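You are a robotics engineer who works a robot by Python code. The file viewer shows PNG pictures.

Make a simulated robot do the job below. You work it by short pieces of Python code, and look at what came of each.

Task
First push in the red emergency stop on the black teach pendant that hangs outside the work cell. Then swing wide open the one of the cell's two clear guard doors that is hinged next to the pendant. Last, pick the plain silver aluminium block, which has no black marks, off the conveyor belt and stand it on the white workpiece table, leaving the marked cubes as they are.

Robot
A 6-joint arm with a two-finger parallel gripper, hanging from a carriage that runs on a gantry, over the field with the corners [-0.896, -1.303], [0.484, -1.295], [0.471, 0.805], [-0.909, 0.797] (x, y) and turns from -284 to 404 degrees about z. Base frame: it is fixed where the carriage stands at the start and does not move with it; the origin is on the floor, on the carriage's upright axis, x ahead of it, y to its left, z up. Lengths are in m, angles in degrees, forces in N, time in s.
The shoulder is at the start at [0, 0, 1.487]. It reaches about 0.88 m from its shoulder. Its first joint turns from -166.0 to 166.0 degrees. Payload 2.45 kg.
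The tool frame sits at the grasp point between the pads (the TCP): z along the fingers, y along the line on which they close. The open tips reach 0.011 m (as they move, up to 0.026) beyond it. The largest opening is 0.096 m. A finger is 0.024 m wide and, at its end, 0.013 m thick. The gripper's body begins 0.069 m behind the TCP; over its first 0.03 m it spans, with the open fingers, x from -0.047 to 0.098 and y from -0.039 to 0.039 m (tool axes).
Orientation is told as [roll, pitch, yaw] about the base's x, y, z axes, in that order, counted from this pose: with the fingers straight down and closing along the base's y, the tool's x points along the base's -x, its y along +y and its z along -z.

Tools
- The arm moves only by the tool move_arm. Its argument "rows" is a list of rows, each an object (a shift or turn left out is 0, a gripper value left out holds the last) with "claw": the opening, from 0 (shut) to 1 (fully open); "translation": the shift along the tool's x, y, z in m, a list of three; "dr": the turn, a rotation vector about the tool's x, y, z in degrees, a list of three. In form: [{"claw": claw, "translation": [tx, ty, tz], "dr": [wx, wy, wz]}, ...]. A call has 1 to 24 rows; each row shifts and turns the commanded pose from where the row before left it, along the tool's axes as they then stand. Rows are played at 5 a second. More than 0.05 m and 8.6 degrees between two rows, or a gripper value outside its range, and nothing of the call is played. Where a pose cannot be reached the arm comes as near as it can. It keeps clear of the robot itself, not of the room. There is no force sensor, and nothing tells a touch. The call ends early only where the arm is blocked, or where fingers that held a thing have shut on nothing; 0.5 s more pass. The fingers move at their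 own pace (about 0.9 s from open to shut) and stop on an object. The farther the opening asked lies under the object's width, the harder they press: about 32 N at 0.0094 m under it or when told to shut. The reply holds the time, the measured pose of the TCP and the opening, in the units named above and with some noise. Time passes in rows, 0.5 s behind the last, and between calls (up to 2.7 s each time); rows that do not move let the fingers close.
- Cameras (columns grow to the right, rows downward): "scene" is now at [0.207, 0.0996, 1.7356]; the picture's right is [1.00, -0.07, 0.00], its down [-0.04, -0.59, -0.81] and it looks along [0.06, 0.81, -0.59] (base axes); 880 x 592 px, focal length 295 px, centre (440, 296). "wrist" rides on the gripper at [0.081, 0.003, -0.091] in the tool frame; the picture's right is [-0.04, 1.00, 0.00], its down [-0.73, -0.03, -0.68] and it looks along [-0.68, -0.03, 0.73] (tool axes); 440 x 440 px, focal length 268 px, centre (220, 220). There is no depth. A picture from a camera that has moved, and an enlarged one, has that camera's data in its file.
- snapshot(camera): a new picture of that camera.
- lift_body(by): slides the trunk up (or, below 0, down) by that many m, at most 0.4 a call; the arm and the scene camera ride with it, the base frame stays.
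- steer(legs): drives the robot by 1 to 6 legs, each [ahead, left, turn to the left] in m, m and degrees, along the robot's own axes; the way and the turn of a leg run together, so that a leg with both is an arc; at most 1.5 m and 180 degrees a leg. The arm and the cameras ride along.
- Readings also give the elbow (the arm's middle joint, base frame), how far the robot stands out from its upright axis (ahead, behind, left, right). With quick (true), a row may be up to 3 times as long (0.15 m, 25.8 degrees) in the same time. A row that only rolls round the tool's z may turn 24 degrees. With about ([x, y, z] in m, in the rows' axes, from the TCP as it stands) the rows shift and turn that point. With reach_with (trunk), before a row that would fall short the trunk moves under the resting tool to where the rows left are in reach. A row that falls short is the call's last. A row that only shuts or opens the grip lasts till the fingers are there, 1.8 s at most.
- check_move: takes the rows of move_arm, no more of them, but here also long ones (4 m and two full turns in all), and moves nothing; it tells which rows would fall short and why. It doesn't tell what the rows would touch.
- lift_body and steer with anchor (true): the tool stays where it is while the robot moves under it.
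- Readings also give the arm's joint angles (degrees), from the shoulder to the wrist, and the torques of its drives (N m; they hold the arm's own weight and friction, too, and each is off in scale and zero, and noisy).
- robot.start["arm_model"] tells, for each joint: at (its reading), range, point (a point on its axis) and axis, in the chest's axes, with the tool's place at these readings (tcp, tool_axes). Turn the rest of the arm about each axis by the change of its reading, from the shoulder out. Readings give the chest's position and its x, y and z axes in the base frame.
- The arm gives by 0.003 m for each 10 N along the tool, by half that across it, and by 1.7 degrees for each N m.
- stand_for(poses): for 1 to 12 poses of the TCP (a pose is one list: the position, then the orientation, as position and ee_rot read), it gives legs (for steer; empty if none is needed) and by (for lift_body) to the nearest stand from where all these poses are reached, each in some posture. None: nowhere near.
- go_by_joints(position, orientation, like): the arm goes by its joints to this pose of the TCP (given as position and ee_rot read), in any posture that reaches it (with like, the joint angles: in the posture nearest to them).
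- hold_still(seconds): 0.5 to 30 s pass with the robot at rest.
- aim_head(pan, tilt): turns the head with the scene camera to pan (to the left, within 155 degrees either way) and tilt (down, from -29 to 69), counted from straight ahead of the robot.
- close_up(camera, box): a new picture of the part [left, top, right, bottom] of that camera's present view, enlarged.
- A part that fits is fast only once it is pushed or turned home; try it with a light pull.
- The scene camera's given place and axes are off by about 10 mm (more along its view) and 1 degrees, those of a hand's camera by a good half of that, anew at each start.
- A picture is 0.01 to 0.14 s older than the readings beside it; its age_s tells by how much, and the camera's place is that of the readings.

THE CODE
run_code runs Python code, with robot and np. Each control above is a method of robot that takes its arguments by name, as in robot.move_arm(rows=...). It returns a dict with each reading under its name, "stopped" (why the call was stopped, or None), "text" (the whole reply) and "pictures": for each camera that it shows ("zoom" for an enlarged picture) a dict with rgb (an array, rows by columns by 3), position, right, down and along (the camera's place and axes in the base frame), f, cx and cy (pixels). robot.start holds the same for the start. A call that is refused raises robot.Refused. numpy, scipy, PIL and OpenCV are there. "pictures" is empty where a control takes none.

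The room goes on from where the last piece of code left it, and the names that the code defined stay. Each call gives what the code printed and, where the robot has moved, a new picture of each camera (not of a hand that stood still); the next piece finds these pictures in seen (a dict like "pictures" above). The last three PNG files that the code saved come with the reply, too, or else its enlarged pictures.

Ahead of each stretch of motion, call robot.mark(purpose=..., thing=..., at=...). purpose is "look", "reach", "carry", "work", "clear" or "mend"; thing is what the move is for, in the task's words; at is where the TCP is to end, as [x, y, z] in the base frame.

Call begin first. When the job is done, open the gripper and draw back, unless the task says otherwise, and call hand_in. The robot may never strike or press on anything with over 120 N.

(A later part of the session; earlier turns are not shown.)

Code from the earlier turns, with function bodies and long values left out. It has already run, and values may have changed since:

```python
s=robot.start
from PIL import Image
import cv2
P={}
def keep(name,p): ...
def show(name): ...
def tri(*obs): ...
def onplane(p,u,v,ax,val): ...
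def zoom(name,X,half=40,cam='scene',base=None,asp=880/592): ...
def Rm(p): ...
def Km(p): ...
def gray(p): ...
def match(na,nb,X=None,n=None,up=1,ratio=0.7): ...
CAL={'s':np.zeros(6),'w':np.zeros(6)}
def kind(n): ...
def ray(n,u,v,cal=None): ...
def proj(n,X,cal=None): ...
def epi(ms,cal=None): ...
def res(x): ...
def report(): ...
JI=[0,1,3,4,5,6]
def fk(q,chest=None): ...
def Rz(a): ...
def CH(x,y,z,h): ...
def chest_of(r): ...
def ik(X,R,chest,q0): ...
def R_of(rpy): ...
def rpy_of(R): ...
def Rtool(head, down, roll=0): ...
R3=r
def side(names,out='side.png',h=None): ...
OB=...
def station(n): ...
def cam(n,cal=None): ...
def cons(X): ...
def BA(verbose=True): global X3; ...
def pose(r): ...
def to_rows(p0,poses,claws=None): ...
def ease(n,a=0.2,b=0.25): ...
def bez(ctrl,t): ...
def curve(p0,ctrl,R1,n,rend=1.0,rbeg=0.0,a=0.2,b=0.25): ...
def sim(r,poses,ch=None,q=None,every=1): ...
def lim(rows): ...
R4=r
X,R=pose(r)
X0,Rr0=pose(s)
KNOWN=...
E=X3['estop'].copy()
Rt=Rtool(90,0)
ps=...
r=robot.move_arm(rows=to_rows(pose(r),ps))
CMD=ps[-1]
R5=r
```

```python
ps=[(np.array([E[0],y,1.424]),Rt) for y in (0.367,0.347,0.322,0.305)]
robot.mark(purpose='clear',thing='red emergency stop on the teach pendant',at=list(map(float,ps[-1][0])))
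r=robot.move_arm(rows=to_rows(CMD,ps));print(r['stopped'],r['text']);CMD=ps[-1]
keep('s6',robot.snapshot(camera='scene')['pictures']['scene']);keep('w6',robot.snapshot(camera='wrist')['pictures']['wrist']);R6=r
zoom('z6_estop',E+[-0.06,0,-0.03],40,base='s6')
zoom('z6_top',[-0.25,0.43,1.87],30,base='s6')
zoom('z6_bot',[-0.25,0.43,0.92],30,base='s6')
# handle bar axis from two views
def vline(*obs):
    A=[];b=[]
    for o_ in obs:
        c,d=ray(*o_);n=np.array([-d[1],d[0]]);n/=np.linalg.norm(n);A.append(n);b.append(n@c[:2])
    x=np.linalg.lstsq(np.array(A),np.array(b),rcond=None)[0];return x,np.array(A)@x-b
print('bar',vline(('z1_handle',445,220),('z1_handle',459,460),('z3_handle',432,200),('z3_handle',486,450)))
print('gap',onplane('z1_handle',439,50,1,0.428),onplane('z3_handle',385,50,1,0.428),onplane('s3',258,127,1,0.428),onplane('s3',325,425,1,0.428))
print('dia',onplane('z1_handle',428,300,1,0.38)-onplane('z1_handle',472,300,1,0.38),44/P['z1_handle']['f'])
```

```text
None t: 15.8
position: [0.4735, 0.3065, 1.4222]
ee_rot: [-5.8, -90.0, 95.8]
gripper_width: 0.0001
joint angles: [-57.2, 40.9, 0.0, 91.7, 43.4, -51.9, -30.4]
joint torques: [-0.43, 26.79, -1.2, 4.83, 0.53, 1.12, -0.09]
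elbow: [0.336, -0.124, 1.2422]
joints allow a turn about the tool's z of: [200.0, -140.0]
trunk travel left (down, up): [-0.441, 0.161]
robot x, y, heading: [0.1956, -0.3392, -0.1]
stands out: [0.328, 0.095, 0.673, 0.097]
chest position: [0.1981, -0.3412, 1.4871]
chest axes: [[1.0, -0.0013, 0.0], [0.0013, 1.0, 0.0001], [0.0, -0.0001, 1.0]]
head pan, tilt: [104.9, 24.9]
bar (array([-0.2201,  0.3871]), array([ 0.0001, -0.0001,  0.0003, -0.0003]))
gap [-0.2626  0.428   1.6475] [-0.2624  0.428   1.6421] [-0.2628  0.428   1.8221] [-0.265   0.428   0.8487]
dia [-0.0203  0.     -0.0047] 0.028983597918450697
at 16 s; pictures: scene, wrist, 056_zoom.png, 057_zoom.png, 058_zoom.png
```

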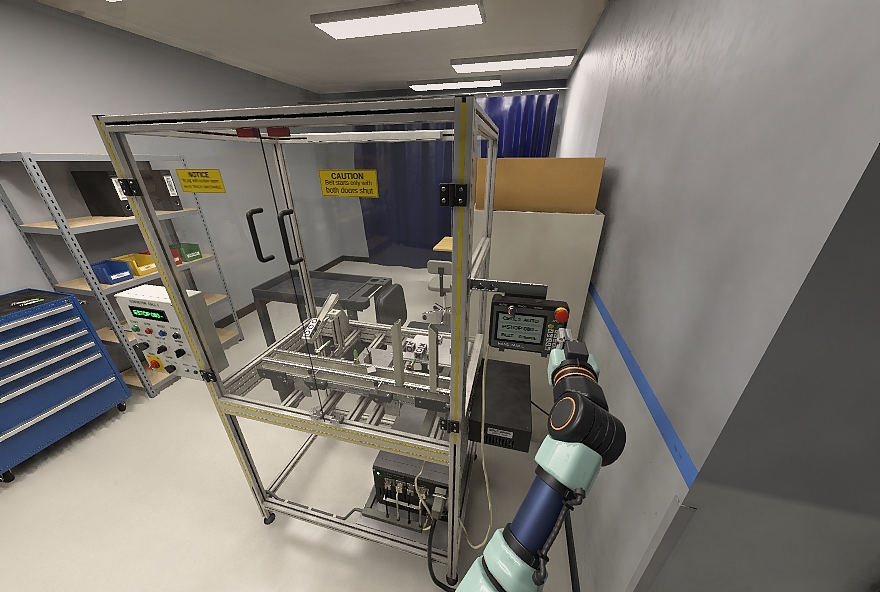

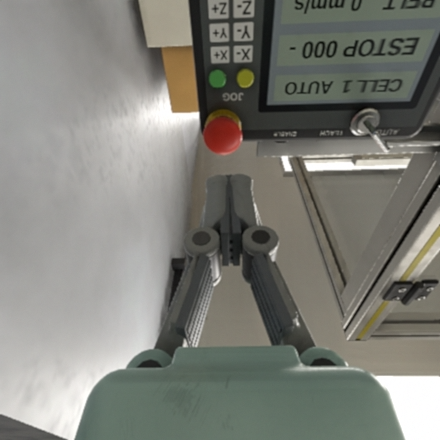

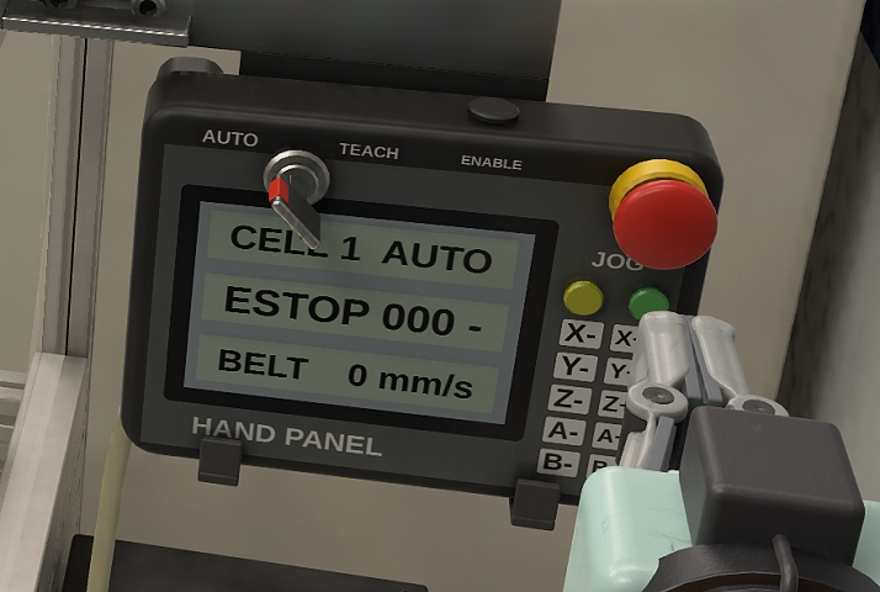

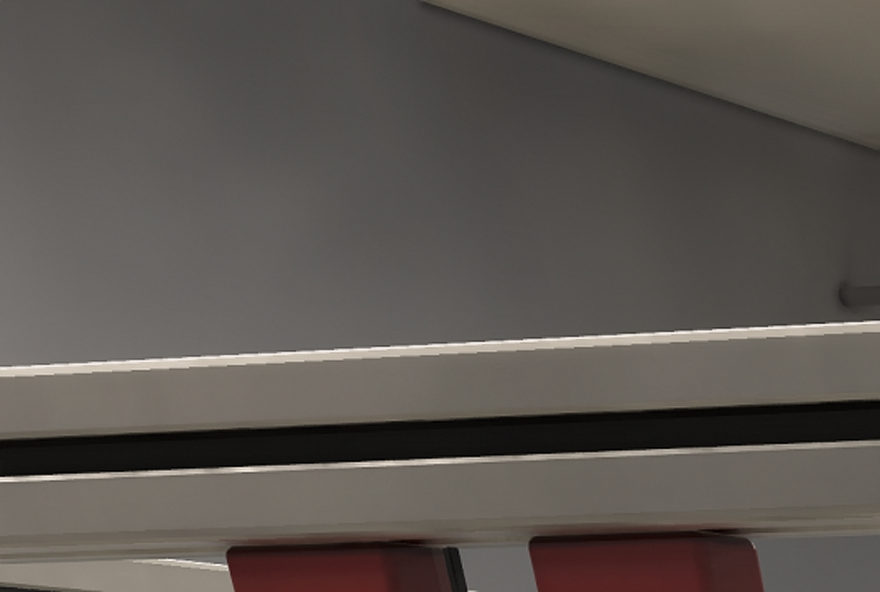

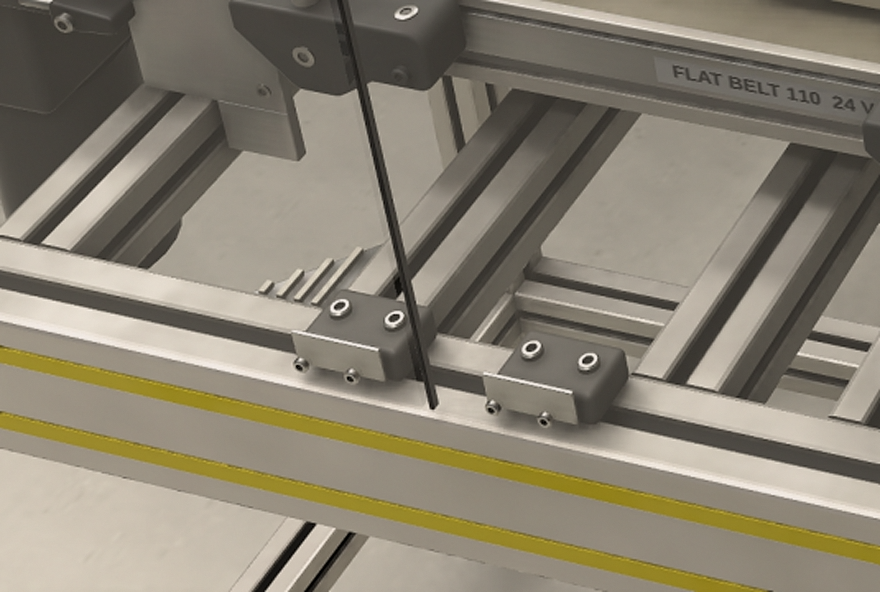

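```python
HG=np.array([0.213,0.417,0]);BAR=np.array([-0.2195,0.387,1.56])
def doorpose(a,h0=100,h1=153,bar=None):
    bar=BAR if bar is None else bar
    return HG+Rz(a)@(bar-HG),Rtool(h0+(h1-h0)*a/100,0)
for st in [(0.06,-0.42,1.487),(0.1,-0.41,1.487),(0.08,-0.43,1.487),(0.08,-0.42,1.62),(0.06,-0.42,1.64)]:
    ch=CH(*st,0);q=np.array([-110,70,0,40,-30,-30,20.]);print(st)
    sim(r,[doorpose(a) for a in range(0,101,10)],ch,q,every=2)
```

```text
(0.06, -0.42, 1.487)
0 [-0.22   0.387  1.56 ] [-112.   77.   42.  -24.  -31.   21.] 0.0 elb [-0.07 -0.09  1.44] wr [-0.18  0.17  1.56]
2 [-0.183  0.241  1.56 ] [-110.   54.   98.    1.  -62.   -0.] 0.0 elb [-0.05 -0.13  1.31] wr [-0.11  0.03  1.56]
4 [-0.099  0.116  1.56 ] [-97.  45. 128.  24. -84.  -3.] 0.0 elb [ 0.03 -0.15  1.26] wr [ 0.02 -0.07  1.56]
6 [0.023 0.027 1.56 ] [-69.  44. 137.  63. -90.   1.] 0.0 elb [ 0.16 -0.17  1.26] wr [ 0.17 -0.14  1.56]
8 [ 0.167 -0.014  1.56 ] [-44.  47. 119.  98. -92. -13.] 0.0 elb [ 0.27 -0.22  1.27] wr [ 0.34 -0.15  1.56]
10 [ 0.318 -0.004  1.56 ] [ -35.   62.   78.  112. -108.  -37.] 0.0 elb [ 0.33 -0.23  1.35] wr [ 0.52 -0.1   1.56]
(0.1, -0.41, 1.487)
0 [-0.22   0.387  1.56 ] [-116.   79.   37.  -33.  -30.   29.] 0.0 elb [-0.05 -0.09  1.46] wr [-0.18  0.17  1.56]
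2 [-0.183  0.241  1.56 ] [-115.   55.   96.   -5.  -61.    2.] 0.0 elb [-0.03 -0.13  1.31] wr [-0.11  0.03  1.56]
4 [-0.099  0.116  1.56 ] [-104.   45.  128.   17.  -84.   -2.] 0.0 elb [ 0.03 -0.14  1.26] wr [ 0.02 -0.07  1.56]
6 [0.023 0.027 1.56 ] [-76.  43. 141.  56. -93.   4.] 0.0 elb [ 0.17 -0.15  1.25] wr [ 0.17 -0.14  1.56]
8 [ 0.167 -0.014  1.56 ] [-47.  45. 127.  95. -91.  -8.] 0.0 elb [ 0.29 -0.21  1.26] wr [ 0.34 -0.15  1.56]
10 [ 0.318 -0.004  1.56 ] [ -36.   57.   89.  113. -104.  -31.] 0.0 elb [ 0.36 -0.22  1.33] wr [ 0.52 -0.1   1.56]
(0.08, -0.43, 1.487)
0 [-0.22   0.387  1.56 ] [-114.   84.   26.  -34.  -25.   32.] 0.0 elb [-0.06 -0.1   1.49] wr [-0.18  0.17  1.56]
2 [-0.183  0.241  1.56 ] [-112.   56.   94.   -1.  -59.    1.] 0.0 elb [-0.04 -0.14  1.32] wr [-0.11  0.03  1.56]
4 [-0.099  0.116  1.56 ] [-100.   46.  125.   21.  -82.   -3.] 0.0 elb [ 0.03 -0.16  1.27] wr [ 0.02 -0.07  1.56]
6 [0.023 0.027 1.56 ] [-73.  44. 137.  59. -90.   0.] 0.0 elb [ 0.16 -0.17  1.26] wr [ 0.17 -0.14  1.56]
8 [ 0.167 -0.014  1.56 ] [-47.  47. 121.  95. -91. -12.] 0.0 elb [ 0.27 -0.22  1.27] wr [ 0.34 -0.15  1.56]
10 [ 0.318 -0.004  1.56 ] [ -37.   61.   81.  111. -106.  -35.] 0.0 elb [ 0.34 -0.23  1.34] wr [ 0.52 -0.1   1.56]
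(0.08, -0.42, 1.62)
0 [-0.22   0.387  1.56 ] [-114.   67.   37.  -44.  -20.   42.] 0.0 elb [-0.06 -0.11  1.52] wr [-0.18  0.17  1.56]
2 [-0.183  0.241  1.56 ] [-112.   39.   97.   -2.  -46.    2.] 0.0 elb [-0.01 -0.19  1.37] wr [-0.11  0.03  1.56]
4 [-0.099  0.116  1.56 ] [-101.   24.  128.   23.  -63.  -11.] 0.0 elb [ 0.05 -0.25  1.31] wr [ 0.02 -0.07  1.56]
6 [0.023 0.027 1.56 ] [-72.  18. 139.  62. -79. -20.] 0.0 elb [ 0.12 -0.28  1.29] wr [ 0.17 -0.14  1.56]
8 [ 0.167 -0.014  1.56 ] [-46.  26. 123.  96. -93. -31.] 0.0 elb [ 0.21 -0.28  1.32] wr [ 0.34 -0.15  1.56]
10 [ 0.318 -0.004  1.56 ] [ -36.   45.   83.  108. -111.  -48.] 0.0 elb [ 0.3  -0.26  1.4 ] wr [ 0.52 -0.1   1.56]
(0.06, -0.42, 1.64)
0 [-0.22   0.387  1.56 ] [-112.   64.   42.  -40.  -19.   38.] 0.0 elb [-0.07 -0.11  1.52] wr [-0.18  0.17  1.56]
2 [-0.183  0.241  1.56 ] [-110.   36.   98.    1.  -44.   -1.] 0.0 elb [-0.02 -0.2   1.38] wr [-0.11  0.03  1.56]
4 [-0.099  0.116  1.56 ] [-97.  20. 128.  28. -61. -14.] 0.0 elb [ 0.04 -0.26  1.32] wr [ 0.02 -0.07  1.56]
6 [0.023 0.027 1.56 ] [-69.  15. 137.  66. -78. -25.] 0.0 elb [ 0.11 -0.3   1.31] wr [ 0.17 -0.14  1.56]
8 [ 0.167 -0.014  1.56 ] [-44.  25. 119.  97. -95. -36.] 0.0 elb [ 0.19 -0.29  1.34] wr [ 0.34 -0.15  1.56]
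10 [ 0.318 -0.004  1.56 ] [ -35.   46.   78.  107. -113.  -53.] 0.0 elb [ 0.29 -0.26  1.42] wr [ 0.52 -0.1   1.56]
at 16 s; pictures: none, as the robot has not moved
```

```python
Xg,Rg=doorpose(0);pre=Xg-Rg[:,2]*0.065
robot.mark(purpose='reach',thing='handle of the clear guard door next to the pendant',at=list(map(float,pre)))
r=robot.steer(legs=[[-0.128,-0.068,0]]);print(r['stopped'],r['chest position'],r['position'])
keep('s7',robot.snapshot(camera='scene')['pictures']['scene'])
zoom('z7_hingeU',[0.212,0.415,1.68],25,base='s7');zoom('z7_handle',[-0.24,0.4,1.565],35,base='s7');zoom('z7_block',[-0.16,0.63,0.98],25,base='s7')
ps=curve(pose(r),[[0.05,0.2,1.5],pre-Rg[:,2]*0.13,pre],Rg,19)
cl=[None]*19;cl[6]=0.5
rows=to_rows(pose(r),ps,cl);print(lim(rows));sim(r,ps,every=6)
ck=robot.check_move(rows=rows)['text'];print(ck)
if 'every row' in ck:
    r=robot.move_arm(rows=rows);print(r['stopped'],r['text']);CMD=ps[-1]
    keep('s8',robot.snapshot(camera='scene')['pictures']['scene']);keep('w8',robot.snapshot(camera='wrist')['pictures']['wrist']);R8=r
    zoom('z8_handle',[-0.24,0.4,1.565],35,base='s8')
    zoom('wz8_handle',BAR+[0,0.02,0],130,cam='wrist',base='w8')
    show('z8_handle');show('z7_hingeU');side(['wz8_handle'],h=880)
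```

```text
None [0.0697, -0.4069, 1.4871] [0.3491, 0.2411, 1.4223]
(np.float64(0.04000782477403307), np.float64(0.6522275472904091))
0 [0.34  0.24  1.425] [-58.  41.  93.  43. -52. -30.] 0.0 elb [ 0.21 -0.19  1.24] wr [0.34 0.02 1.43]
6 [0.138 0.218 1.477] [-79.  37. 116.  17. -64.  -8.] 0.0 elb [ 0.12 -0.17  1.22] wr [ 0.15 -0.    1.48]
12 [-0.094  0.228  1.535] [-108.   47.  110.  -12.  -67.    5.] 0.0 elb [-0.02 -0.14  1.27] wr [-0.07  0.01  1.54]
18 [-0.208  0.323  1.56 ] [-115.   63.   74.  -20.  -49.   13.] 0.0 elb [-0.07 -0.11  1.36] wr [-0.17  0.1   1.56]
every row is in reach
None t: 21.6
position: [-0.2078, 0.3229, 1.5588]
ee_rot: [-180.1, -90.1, -80.5]
gripper_width: 0.0474
joint angles: [-115.5, 63.4, 0.0, 73.7, -21.0, -49.1, 14.1]
joint torques: [-1.25, 30.12, -1.26, 4.84, -0.27, 1.21, -0.08]
elbow: [-0.0726, -0.1037, 1.3606]
joints allow a turn about the tool's z of: [160.0, -180.0]
trunk travel left (down, up): [-0.441, 0.161]
robot x, y, heading: [0.0736, -0.4084, -0.1]
stands out: [0.305, 0.322, 0.76, 0.094]
chest position: [0.0693, -0.4072, 1.4871]
chest axes: [[1.0, -0.004, 0.0], [0.004, 1.0, 0.0], [0.0, 0.0, 1.0]]
head pan, tilt: [104.9, 24.9]
at 22 s; pictures: scene, wrist, z8_handle.png, z7_hingeU.png, side.png
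```

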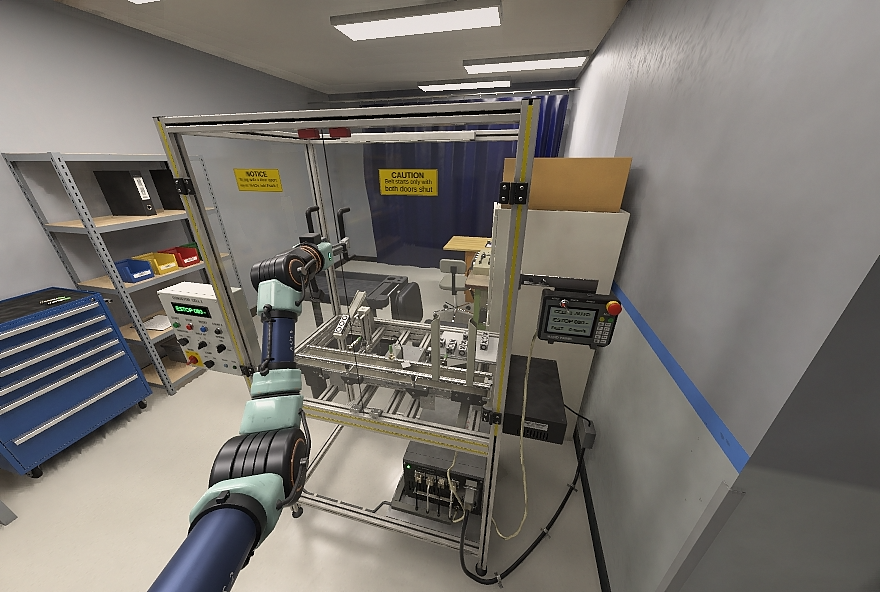

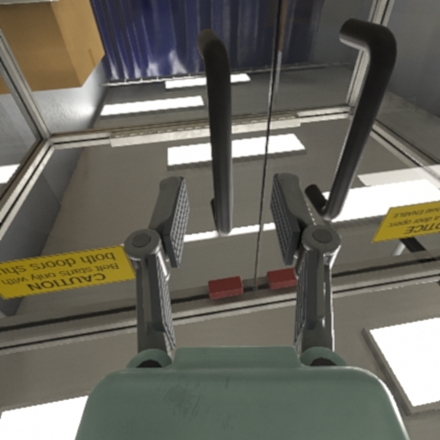

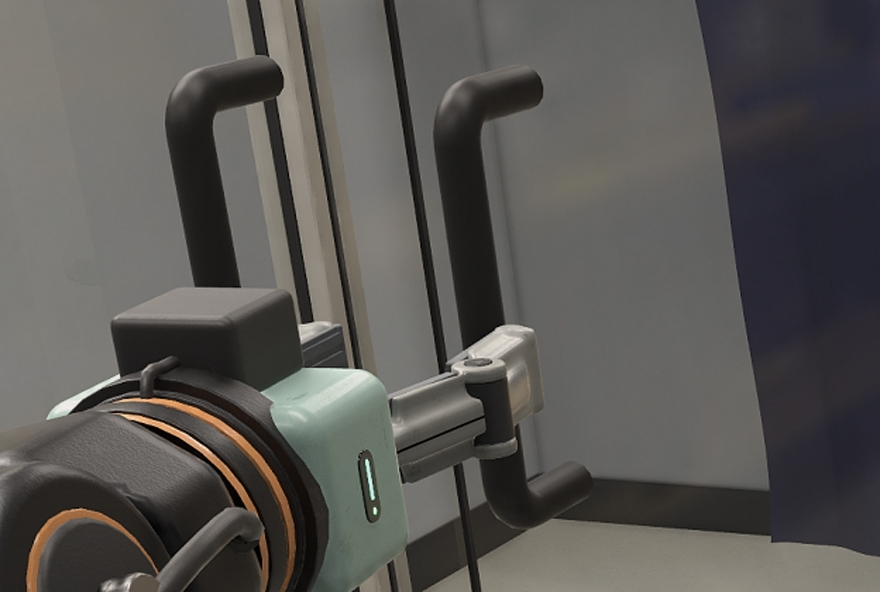

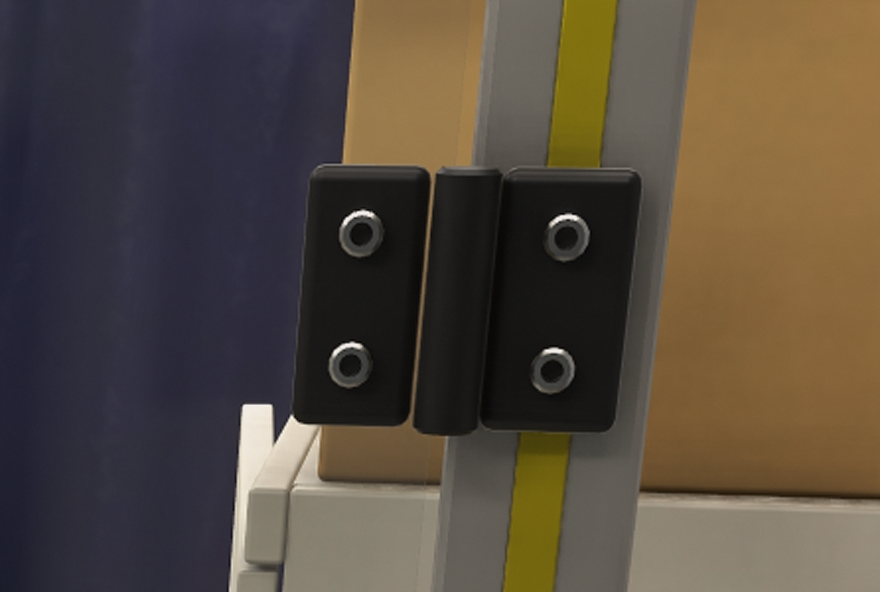

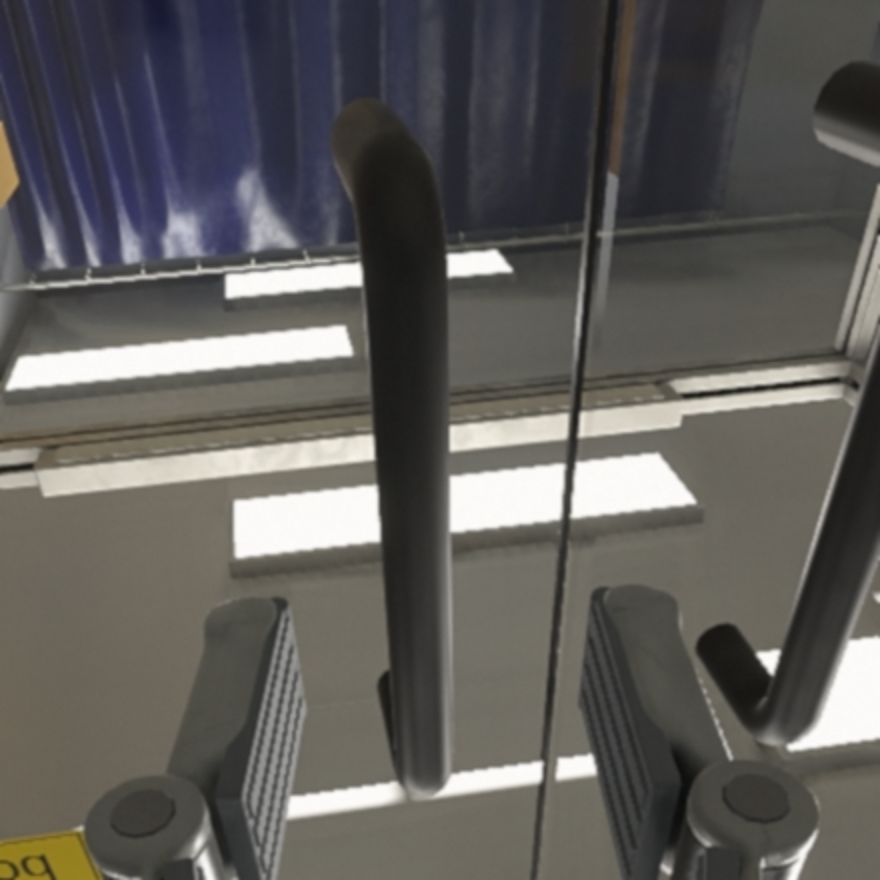

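```python
for n,uv in dict(hU_LU=(361,233),hU_LL=(350,365),hU_RU=(566,238),hU_RL=(552,370),hU_top=(469,169)).items():
    print(n,proj('z7_hingeU',X3[n])-uv);OB[n].append(('z7_hingeU',*uv))
OB['rootL']+=[('z8_handle',577,480),('wz8_handle',366/2,137/2)]
OB['rootU']+=[('z8_handle',529,86)]
OB['lrootU']+=[('z8_handle',269,76),('wz8_handle',720/2,643/2)]
OB['signTL']+=[('s8',379,169)];OB['signTR']+=[('s8',438,170),('w8',6,299)]
BA(['hU_top','hL_top','hU_RL','hU_LU','rootL','rootU','lrootU','signTL','signTR','blk0','blk2','tabFR'])
print('bar',vline(('z1_handle',445,220),('z1_handle',459,460),('z3_handle',432,200),('z3_handle',486,450),('z8_handle',464,200),('z8_handle',477,300),('wz8_handle',407/2,300/2),('wz8_handle',419/2,600/2)))
print(CAL)
```

```text
hU_LU [-2.7858  1.2693]
hU_LL [-2.6865  0.4264]
hU_RU [-3.094   0.0251]
hU_RL [-2.7205  0.8312]
hU_top [-3.2771 -0.3923]
scene [0.3354 0.0402 0.2055] [-0.0123  0.0053  0.0045] wrist [-0.1731  0.2426  0.0986] [-0.0062 -0.004  -0.0125] sd [0.0009 0.0017 0.0012 0.0009 0.0013 0.0011 0.0052 0.0038 0.0033 0.0011 0.0013 0.0016]
signTL [-0.1183  0.4281  1.7307] [0.0032 0.0037 0.0013] [0.3, 0.5, 0.8, 0.1]
signTR [0.0323 0.4297 1.7312] [0.0013 0.0023 0.0013] [0.4, 0.4, 0.9, 1.1, 0.6]
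hU_LU [0.1934 0.4164 1.6929] [0.0008 0.0014 0.0012] [0.4, 0.6, 0.3, 0.3, 0.7]
hU_RL [0.2315 0.4156 1.6689] [0.0008 0.0013 0.0012] [0.7, 0.4, 0.5, 0.6, 0.3, 0.5]
hU_top [0.2123 0.4176 1.7048] [0.0008 0.0014 0.0012] [0.6, 1.0, 0.9, 0.8]
hL_top [0.2121 0.4173 1.0112] [0.0008 0.0014 0.0019] [0.7, 0.5]
blk0 [-0.1846  0.6297  0.9743] [0.0019 0.0025 0.0028] [0.7, 0.8, 0.8]
blk2 [-0.1388  0.6239  0.9735] [0.0017 0.0024 0.0027] [0.1, 0.3, 0.6]
tabFR [0.2025 0.7416 0.9691] [0.0012 0.0034 0.0036] [2.2, 2.4]
rootL [-0.217   0.4264  1.4999] [0.0018 0.0024 0.0014] [3.1, 1.7, 1.4, 1.8, 3.2]
rootU [-0.2171  0.4274  1.6307] [0.0037 0.0045 0.0016] [0.2, 0.4, 0.1]
lrootU [-0.3113  0.426   1.6307] [0.0025 0.0027 0.0014] [0.8, 1.0, 0.9, 1.9]
[array([-1.8,  4.5]), array([0.4, 9.3]), array([2.7, 0.7]), array([-1.9,  0.1]), array([ 1.6, -1.3]), array([-1. , -0.8])]
bar (array([-0.2159,  0.3812]), array([ 0.0006,  0.0004,  0.0001, -0.0004, -0.0004, -0.0008,  0.0003,  0.0002]))
{'s': array([ 0.0059,  0.0007,  0.0036, -0.0123,  0.0053,  0.0045]), 'w': array([-0.003 ,  0.0042,  0.0017, -0.0062, -0.004 , -0.0125]), 's0': array([-0.0001,  0.    , -0.0004, -0.0002,  0.0001,  0.    ]), 's1': array([-0.0003,  0.0003, -0.0002, -0.0002,  0.0002, -0.    ]), 's2': array([-0.0001, -0.0002, -0.0002,  0.0001,  0.    ,  0.0001]), 's3': array([ 0.0001,  0.0001,  0.0003,  0.0003, -0.0002, -0.0001]), 's4': array([ 0.    ,  0.    , -0.0001,  0.    , -0.0001, -0.0001]), 'w0': array([ 0.    ,  0.0001,  0.0002,  0.0002,  0.0003, -0.0008]), 'w4': array([ 0.0002, -0.0004,  0.0006,  0.0001, -0.0008, -0.0002]), 's7': array([-0.    , -0.0001,  0.0002, -0.0001, -0.0001, -0.    ]), 's8': array([ 0.0001, -0.0002,  0.0006, -0.0002, -0.0001,  0.0001]), 'w8': array([-0.0001,  0.0004, -0.0004,  0.0006,  0.0001, -0.0004])}
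at 22 s; pictures: none, as the robot has not moved
```

```python
HG=np.array([0.2122,0.4175,0]);BAR=np.array([-0.2162,0.382,1.56])
Xg,Rg=doorpose(0)
p0=(0.5*(pose(r)[0]+CMD[0]),CMD[1])
ps=curve(p0,[Xg],Rg,5,a=0.2,b=0.6)
rows=to_rows(p0,ps,[None,None,None,0.36,None])+[{'claw':0.0}]
robot.mark(purpose='reach',thing='handle of the clear guard door next to the pendant',at=list(map(float,Xg)))
r=robot.move_arm(rows=rows);print(r['stopped'],r['text']);CMD=ps[-1];R9=r
keep('s9',robot.snapshot(camera='scene')['pictures']['scene']);keep('w9',robot.snapshot(camera='wrist')['pictures']['wrist'])
zoom('z9_handle',[-0.22,0.39,1.565],28,base='s9')
keep('wz9',robot.close_up(camera='wrist',box=[150,120,310,280])['pictures']['zoom'])
t=robot.snapshot(camera='wrist');print(t.keys(),t['text'])
```

```text
None t: 23.8
position: [-0.2144, 0.3827, 1.5612]
ee_rot: [-171.5, -89.8, -88.7]
gripper_width: 0.0126
joint angles: [-113.6, 73.7, 0.0, 49.9, -23.5, -35.8, 19.4]
joint torques: [-3.92, 32.89, -0.96, 5.23, 0.3, 1.47, -0.11]
elbow: [-0.0689, -0.087, 1.4216]
joints allow a turn about the tool's z of: [150.0, -190.0]
trunk travel left (down, up): [-0.441, 0.161]
robot x, y, heading: [0.0736, -0.4084, -0.2]
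stands out: [0.306, 0.311, 0.818, 0.094]
chest position: [0.0696, -0.4071, 1.4871]
chest axes: [[1.0, -0.0044, 0.0004], [0.0044, 1.0, 0.0001], [-0.0004, 0.0, 1.0]]
head pan, tilt: [104.9, 24.9]
dict_keys(['stopped', 'text', 'taken', 'pictures']) taken
at 24 s; pictures: scene, wrist, 075_zoom.png, 076_zoom.png
```

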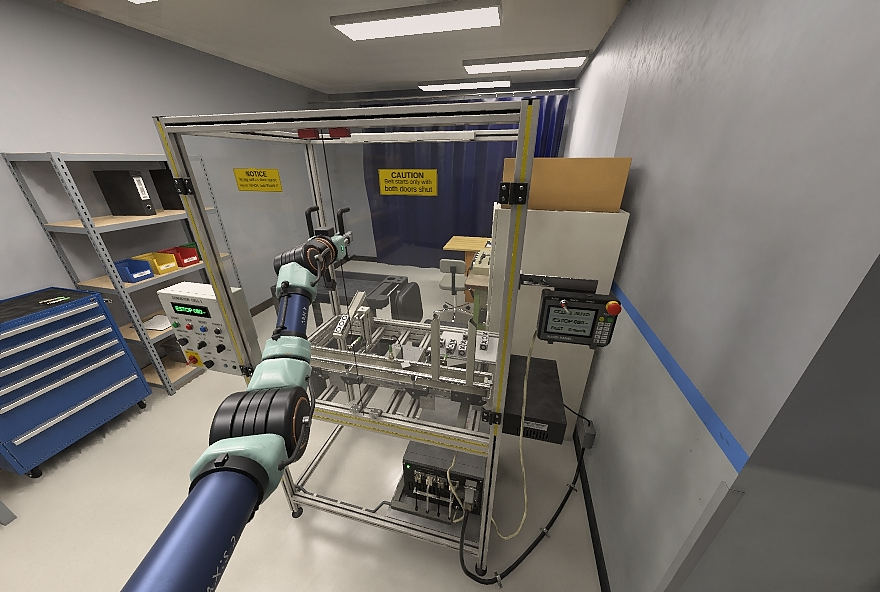

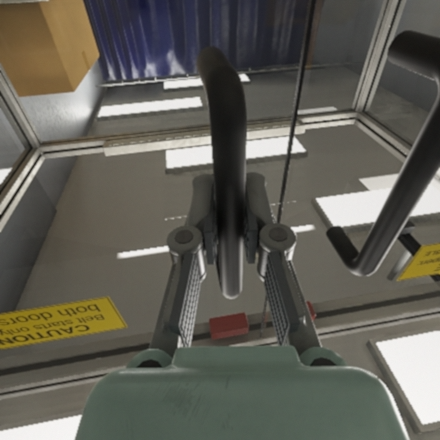

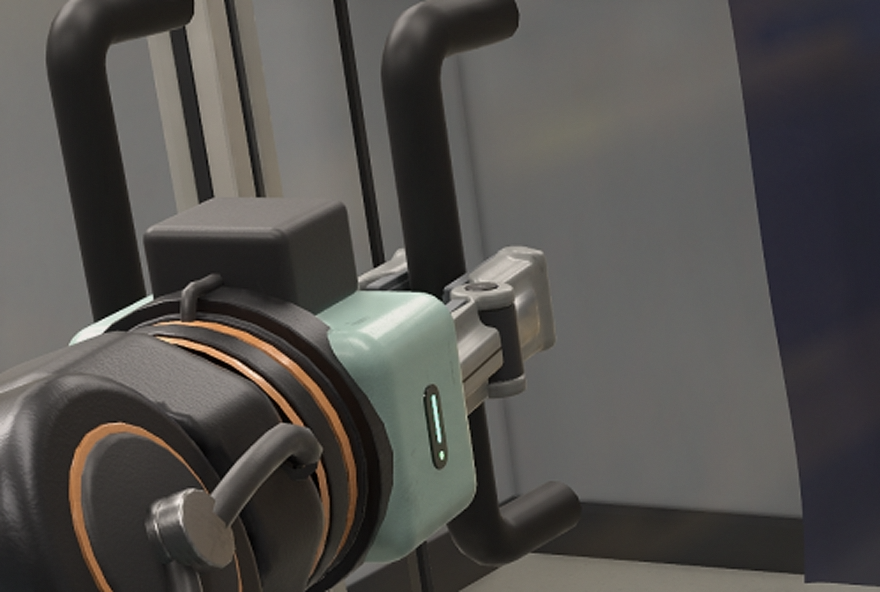

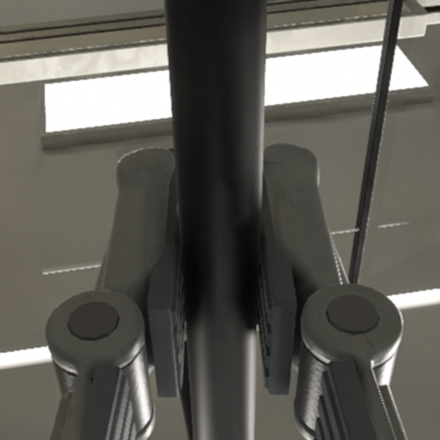

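```python
FREE=[s,R3,R4,R6,R8]
def Jac(rr):
    X,Rt_,pt,ax=fk(np.array(rr['joint angles']),chest_of(rr))
    return np.array([np.cross(ax[i],X-pt[i]) for i in range(6)]),ax,pt,X
def Gm(rr):
    J,ax,pt,X=Jac(rr);G=np.zeros((6,3))
    for k,(p,last) in enumerate([(pt[2],1),(pt[4],3),(X,5)]):
        for i in range(last+1): G[i,k]=np.cross(ax[i],p-pt[i])[2]*9.81
    return np.hstack([G,np.eye(6)])
SG=np.array([0.4,0.8,0.3,0.08,0.08,0.05])
def force(rr):
    A=np.vstack([Gm(x)/SG[:,None] for x in FREE]);b=np.concatenate([np.array(x['joint torques'])[JI]/SG for x in FREE])
    w=np.linalg.lstsq(A,b,rcond=None)[0]
    d=np.array(rr['joint torques'])[JI]-Gm(rr)@w;J,ax,_,_=Jac(rr)
    M=np.hstack([J,ax[:,2:3]])
    F=np.linalg.lstsq(np.vstack([M/SG[:,None],np.diag([1/30,1/30,1/15,1/0.6])]),np.r_[d/SG,np.zeros(4)],rcond=None)[0]
    return F.round(1),d.round(1)
print(force(R5),force(R9))
BAR=np.array([-0.2154,0.382,1.56])
angs=[0.4,1.0,1.8,2.8,4.0,5.6,7.8,10.5,13.5,17,20.5,24,27,29,30]
ps=[doorpose(a) for a in angs]
p0=(0.5*(pose(r)[0]+CMD[0]),CMD[1])
robot.mark(purpose='work',thing='clear guard door next to the pendant',at=list(map(float,doorpose(100)[0])))
r=robot.move_arm(rows=to_rows(p0,ps));print(r['stopped'],r['text']);CMD=ps[-1];R10=r
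print(CMD[0],np.linalg.norm((pose(r)[0]-HG)[:2]),np.linalg.norm((BAR-HG)[:2]),force(r))
keep('s10',robot.snapshot(camera='scene')['pictures']['scene']);keep('w10',robot.snapshot(camera='wrist')['pictures']['wrist'])
keep('wz10',robot.close_up(camera='wrist',box=[150,120,310,280])['pictures']['zoom'])
```

```text
(array([-1.2,  4.2, -0.1, -0.1]), array([-1.9,  0.6, -0.4,  0.1, -0.1,  0.1])) (array([-3.5, -0.9, -0.3,  0.1]), array([-3.1,  0.3, -0.3,  0.5,  0.2, -0. ]))
None t: 27.2
position: [-0.1393, 0.1739, 1.5607]
ee_rot: [-43.2, -89.9, 159.3]
gripper_width: 0.0126
joint angles: [-106.7, 47.8, 0.0, 117.7, 9.9, -75.8, -2.5]
joint torques: [-5.08, 21.74, -1.21, 2.52, 1.6, 0.69, -0.14]
elbow: [-0.0126, -0.134, 1.2751]
joints allow a turn about the tool's z of: [170.0, -170.0]
trunk travel left (down, up): [-0.441, 0.161]
robot x, y, heading: [0.0736, -0.4084, -0.1]
stands out: [0.306, 0.241, 0.612, 0.094]
chest position: [0.0697, -0.4067, 1.4871]
chest axes: [[1.0, -0.004, 0.0005], [0.004, 1.0, 0.0006], [-0.0005, -0.0006, 1.0]]
head pan, tilt: [104.9, 24.9]
[-0.1404  0.173   1.56  ] 0.4276601571341432 0.429071101334033 (array([-5.5, -5.1, -2.7,  0.1]), array([-4.3, -3.5,  0.1,  1.6, -0.6, -0.1]))
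at 27 s; pictures: scene, wrist, 082_zoom.png
```

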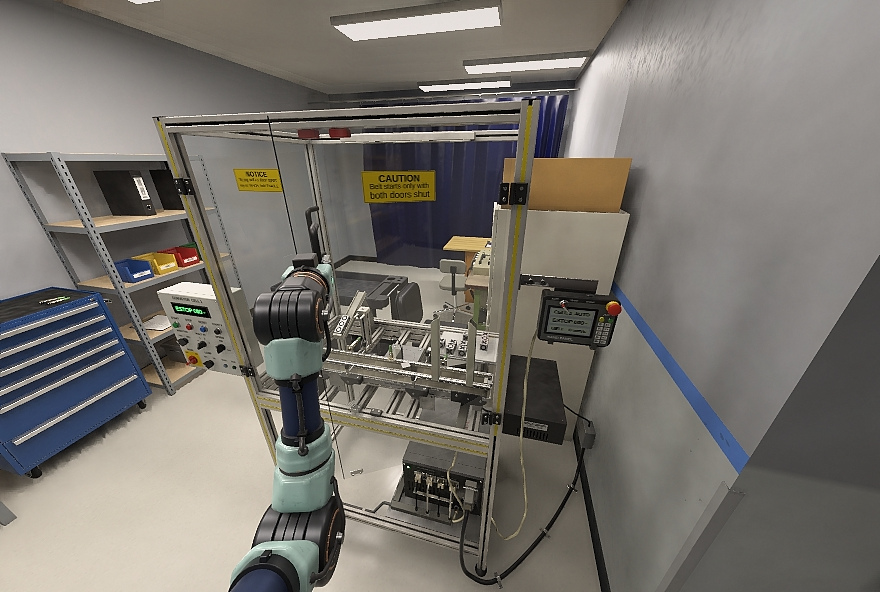

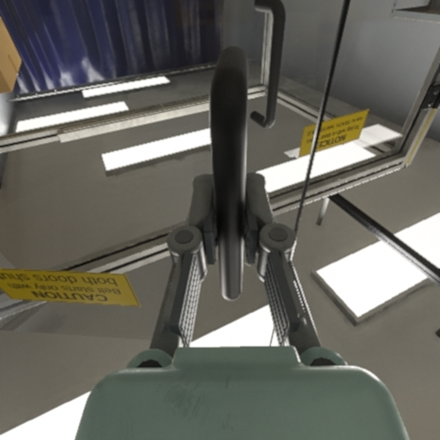

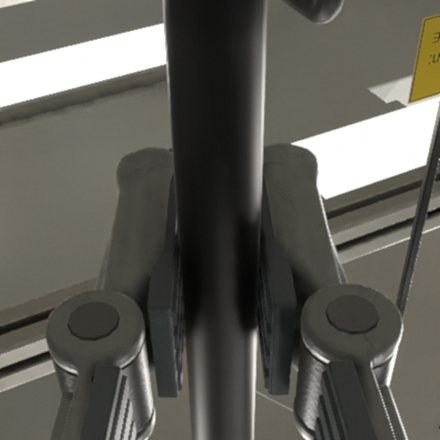

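```python
BAR=np.array([-0.2142,0.382,1.56])
angs=30+56*ease(17,0.15,0.25)
ps=[doorpose(a) for a in angs]
rows=to_rows(CMD,ps);print(lim(rows))
ck=robot.check_move(rows=rows)['text'];print(ck)
if 'every row' in ck:
    r=robot.move_arm(rows=rows);print(r['stopped'],r['text']);CMD=ps[-1];R11=r
    print(CMD[0],np.linalg.norm((pose(r)[0]-HG)[:2]),np.linalg.norm((BAR-HG)[:2]),force(r))
    keep('s11',robot.snapshot(camera='scene')['pictures']['scene']);keep('w11',robot.snapshot(camera='wrist')['pictures']['wrist'])
    keep('wz11',robot.close_up(camera='wrist',box=[150,120,310,280])['pictures']['zoom'])
```

```text
(np.float64(0.029334656263159), np.float64(2.082319925163728))
every row is in reach
None t: 31.0
position: [0.2132, -0.0099, 1.5614]
ee_rot: [-117.3, -89.7, -96.7]
gripper_width: 0.0126
joint angles: [-40.0, 49.4, 0.0, 111.7, 105.3, -95.0, -18.4]
joint torques: [0.38, 21.61, -1.28, 2.63, 0.71, 0.5, -0.06]
elbow: [0.2944, -0.2207, 1.282]
joints allow a turn about the tool's z of: [190.0, -150.0]
trunk travel left (down, up): [-0.441, 0.161]
robot x, y, heading: [0.0736, -0.4084, -0.1]
stands out: [0.383, 0.097, 0.428, 0.097]
chest position: [0.0693, -0.4067, 1.4871]
chest axes: [[1.0, -0.0039, 0.0001], [0.0039, 1.0, 0.0007], [-0.0001, -0.0006, 1.0]]
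head pan, tilt: [104.9, 24.9]
[ 0.2179 -0.0103  1.56  ] 0.42740116986269466 0.4278752271398754 (array([-0.8, -6. , -2.9, -0.6]), array([ 1.2, -3.1,  1.2,  0.4, -0.8,  0. ]))
at 31 s; pictures: scene, wrist, 088_zoom.png
```

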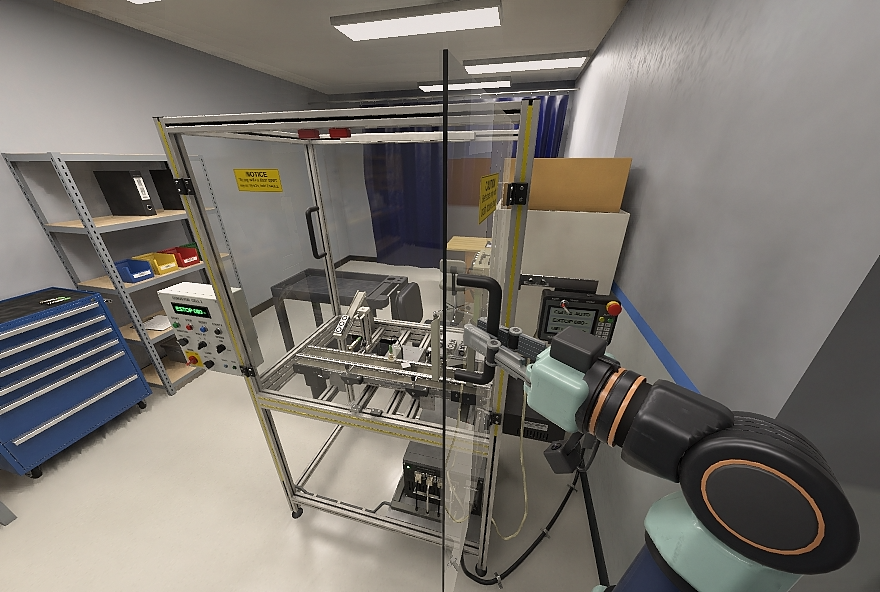

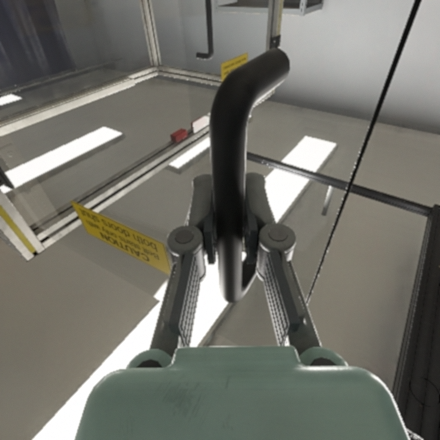

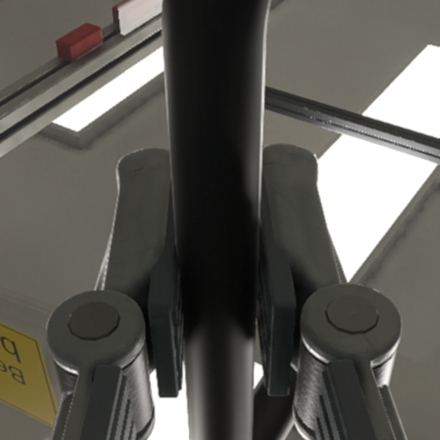

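```python
BAR=np.array([-0.2134,0.382,1.56])
for angs in ([87.5,89.5,91.2,92.4],[94,96,97.8,99.2,100]):
    ps=[doorpose(a) for a in angs]
    r=robot.move_arm(rows=to_rows(CMD,ps));CMD=ps[-1]
    F=force(r);print(r['stopped'],r['position'],CMD[0],r['gripper_width'],F)
    if r['stopped'] or np.linalg.norm(F[0][:2])>14: break
print(r['text']);R12=r
keep('s12',robot.snapshot(camera='scene')['pictures']['scene']);keep('w12',robot.snapshot(camera='wrist')['pictures']['wrist'])
zoom('z12',pose(r)[0],80,base='s12')
```

```text
None [0.2622, -0.0072, 1.5611] [ 0.2655 -0.0062  1.56  ] 0.0126 (array([-0.4, -3.7, -2.5, -0.6]), array([ 1.2, -4. ,  0.7, -0.1, -0.5,  0.1]))
None [0.3166, 0.0024, 1.5613] [0.3211 0.0045 1.56  ] 0.0126 (array([ 0.4, -2.6, -3.3, -0.5]), array([ 1.3, -4.1,  0.2, -0.4, -0.5,  0.3]))
t: 33.6
position: [0.3166, 0.0024, 1.5613]
ee_rot: [-99.1, -89.7, -107.9]
gripper_width: 0.0126
joint angles: [-35.1, 60.4, 0.0, 81.5, 113.0, -106.9, -34.9]
joint torques: [0.54, 24.15, -1.31, 2.93, 0.21, 0.57, 0.19]
elbow: [0.3398, -0.2191, 1.347]
joints allow a turn about the tool's z of: [200.0, -130.0]
trunk travel left (down, up): [-0.441, 0.161]
robot x, y, heading: [0.0736, -0.4084, -0.1]
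stands out: [0.5, 0.096, 0.44, 0.096]
chest position: [0.0693, -0.4069, 1.4871]
chest axes: [[1.0, -0.004, 0.0], [0.004, 1.0, 0.0004], [-0.0001, -0.0004, 1.0]]
head pan, tilt: [104.9, 24.9]
at 34 s; pictures: scene, wrist, 094_zoom.png
```

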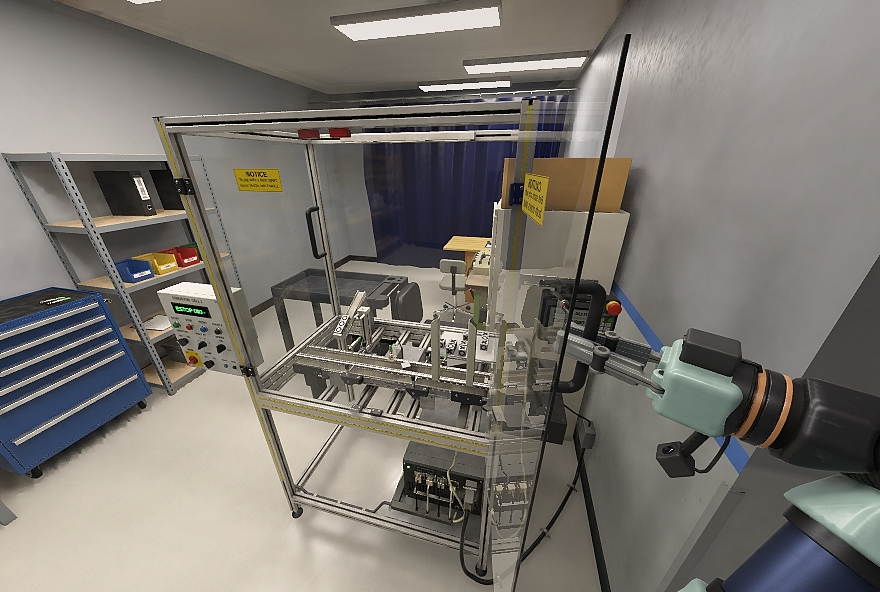

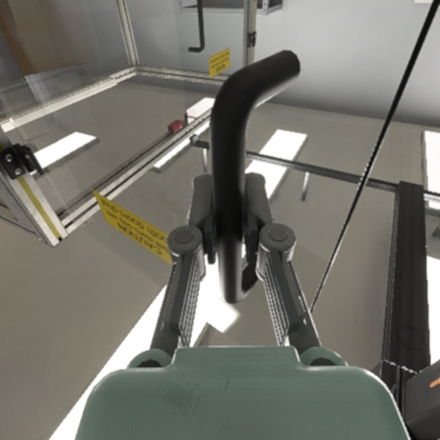

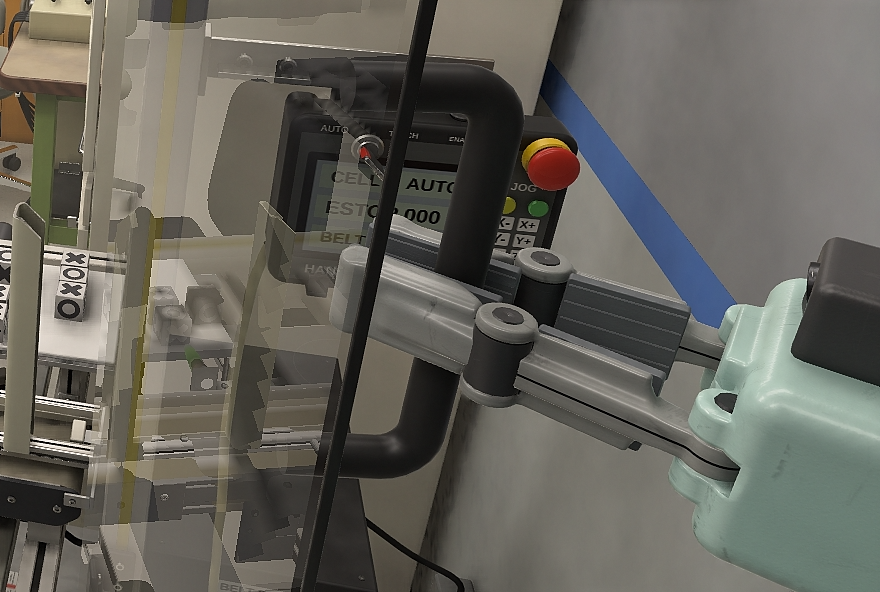

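```python
zoom('z12_block',[-0.17,0.63,1.0],22,base='s12');zoom('z12_tab',[0.06,0.7,1.08],42,base='s12')
show('z12_block');show('z12_tab')
# link sizes: overlay the joint centres on an earlier view
def overlay(n,pts,out,up=2,lines=[],box=None):
    im=cv2.resize(np.asarray(P[n]['rgb']).astype(np.uint8),None,fx=up,fy=up,interpolation=cv2.INTER_CUBIC)
    for X_ in pts:
        u=proj(n,X_[:3])*up;cv2.circle(im,tuple(map(int,u)),3,(255,0,0),-1)
        if len(X_)>3:
            c,_=cam(n);d=np.array(X_[:3])-c;d/=np.linalg.norm(d);e1=np.cross(d,[0,0,1]);e1/=np.linalg.norm(e1);e2=np.cross(d,e1)
            C=np.array([X_[:3]+X_[3]*(np.cos(t)*e1+np.sin(t)*e2) for t in np.linspace(0,6.283,40)])
            cv2.polylines(im,[(proj(n,C)*up).astype(np.int32)],True,(255,0,0),1)
    for L in lines: cv2.polylines(im,[(proj(n,np.array(L))*up).round().astype(np.int32)],False,(0,200,255),1)
    if box: im=im[box[1]*up:box[3]*up,box[0]*up:box[2]*up]
    if out: Image.fromarray(im).save(out)
    return im
ims=[]
for n,rr,bx in [('s8',R8,[130,192,400,592]),('s5',R5,[390,192,660,592]),('s10',R10,[180,192,400,592])]:
    X_,Rt_,pt,ax=fk(np.array(rr['joint angles']),chest_of(rr))
    ims.append(overlay(n,[np.r_[p_,0.05] for p_ in list(pt[2:])+[(pt[3]+pt[4])/2,0.4*pt[1]+0.6*pt[2]]]+[X_],None,box=bx))
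Image.fromarray(np.hstack(ims)).save('links.png')
```

```text
at 34 s; pictures: z12_block.png, z12_tab.png, links.png
```

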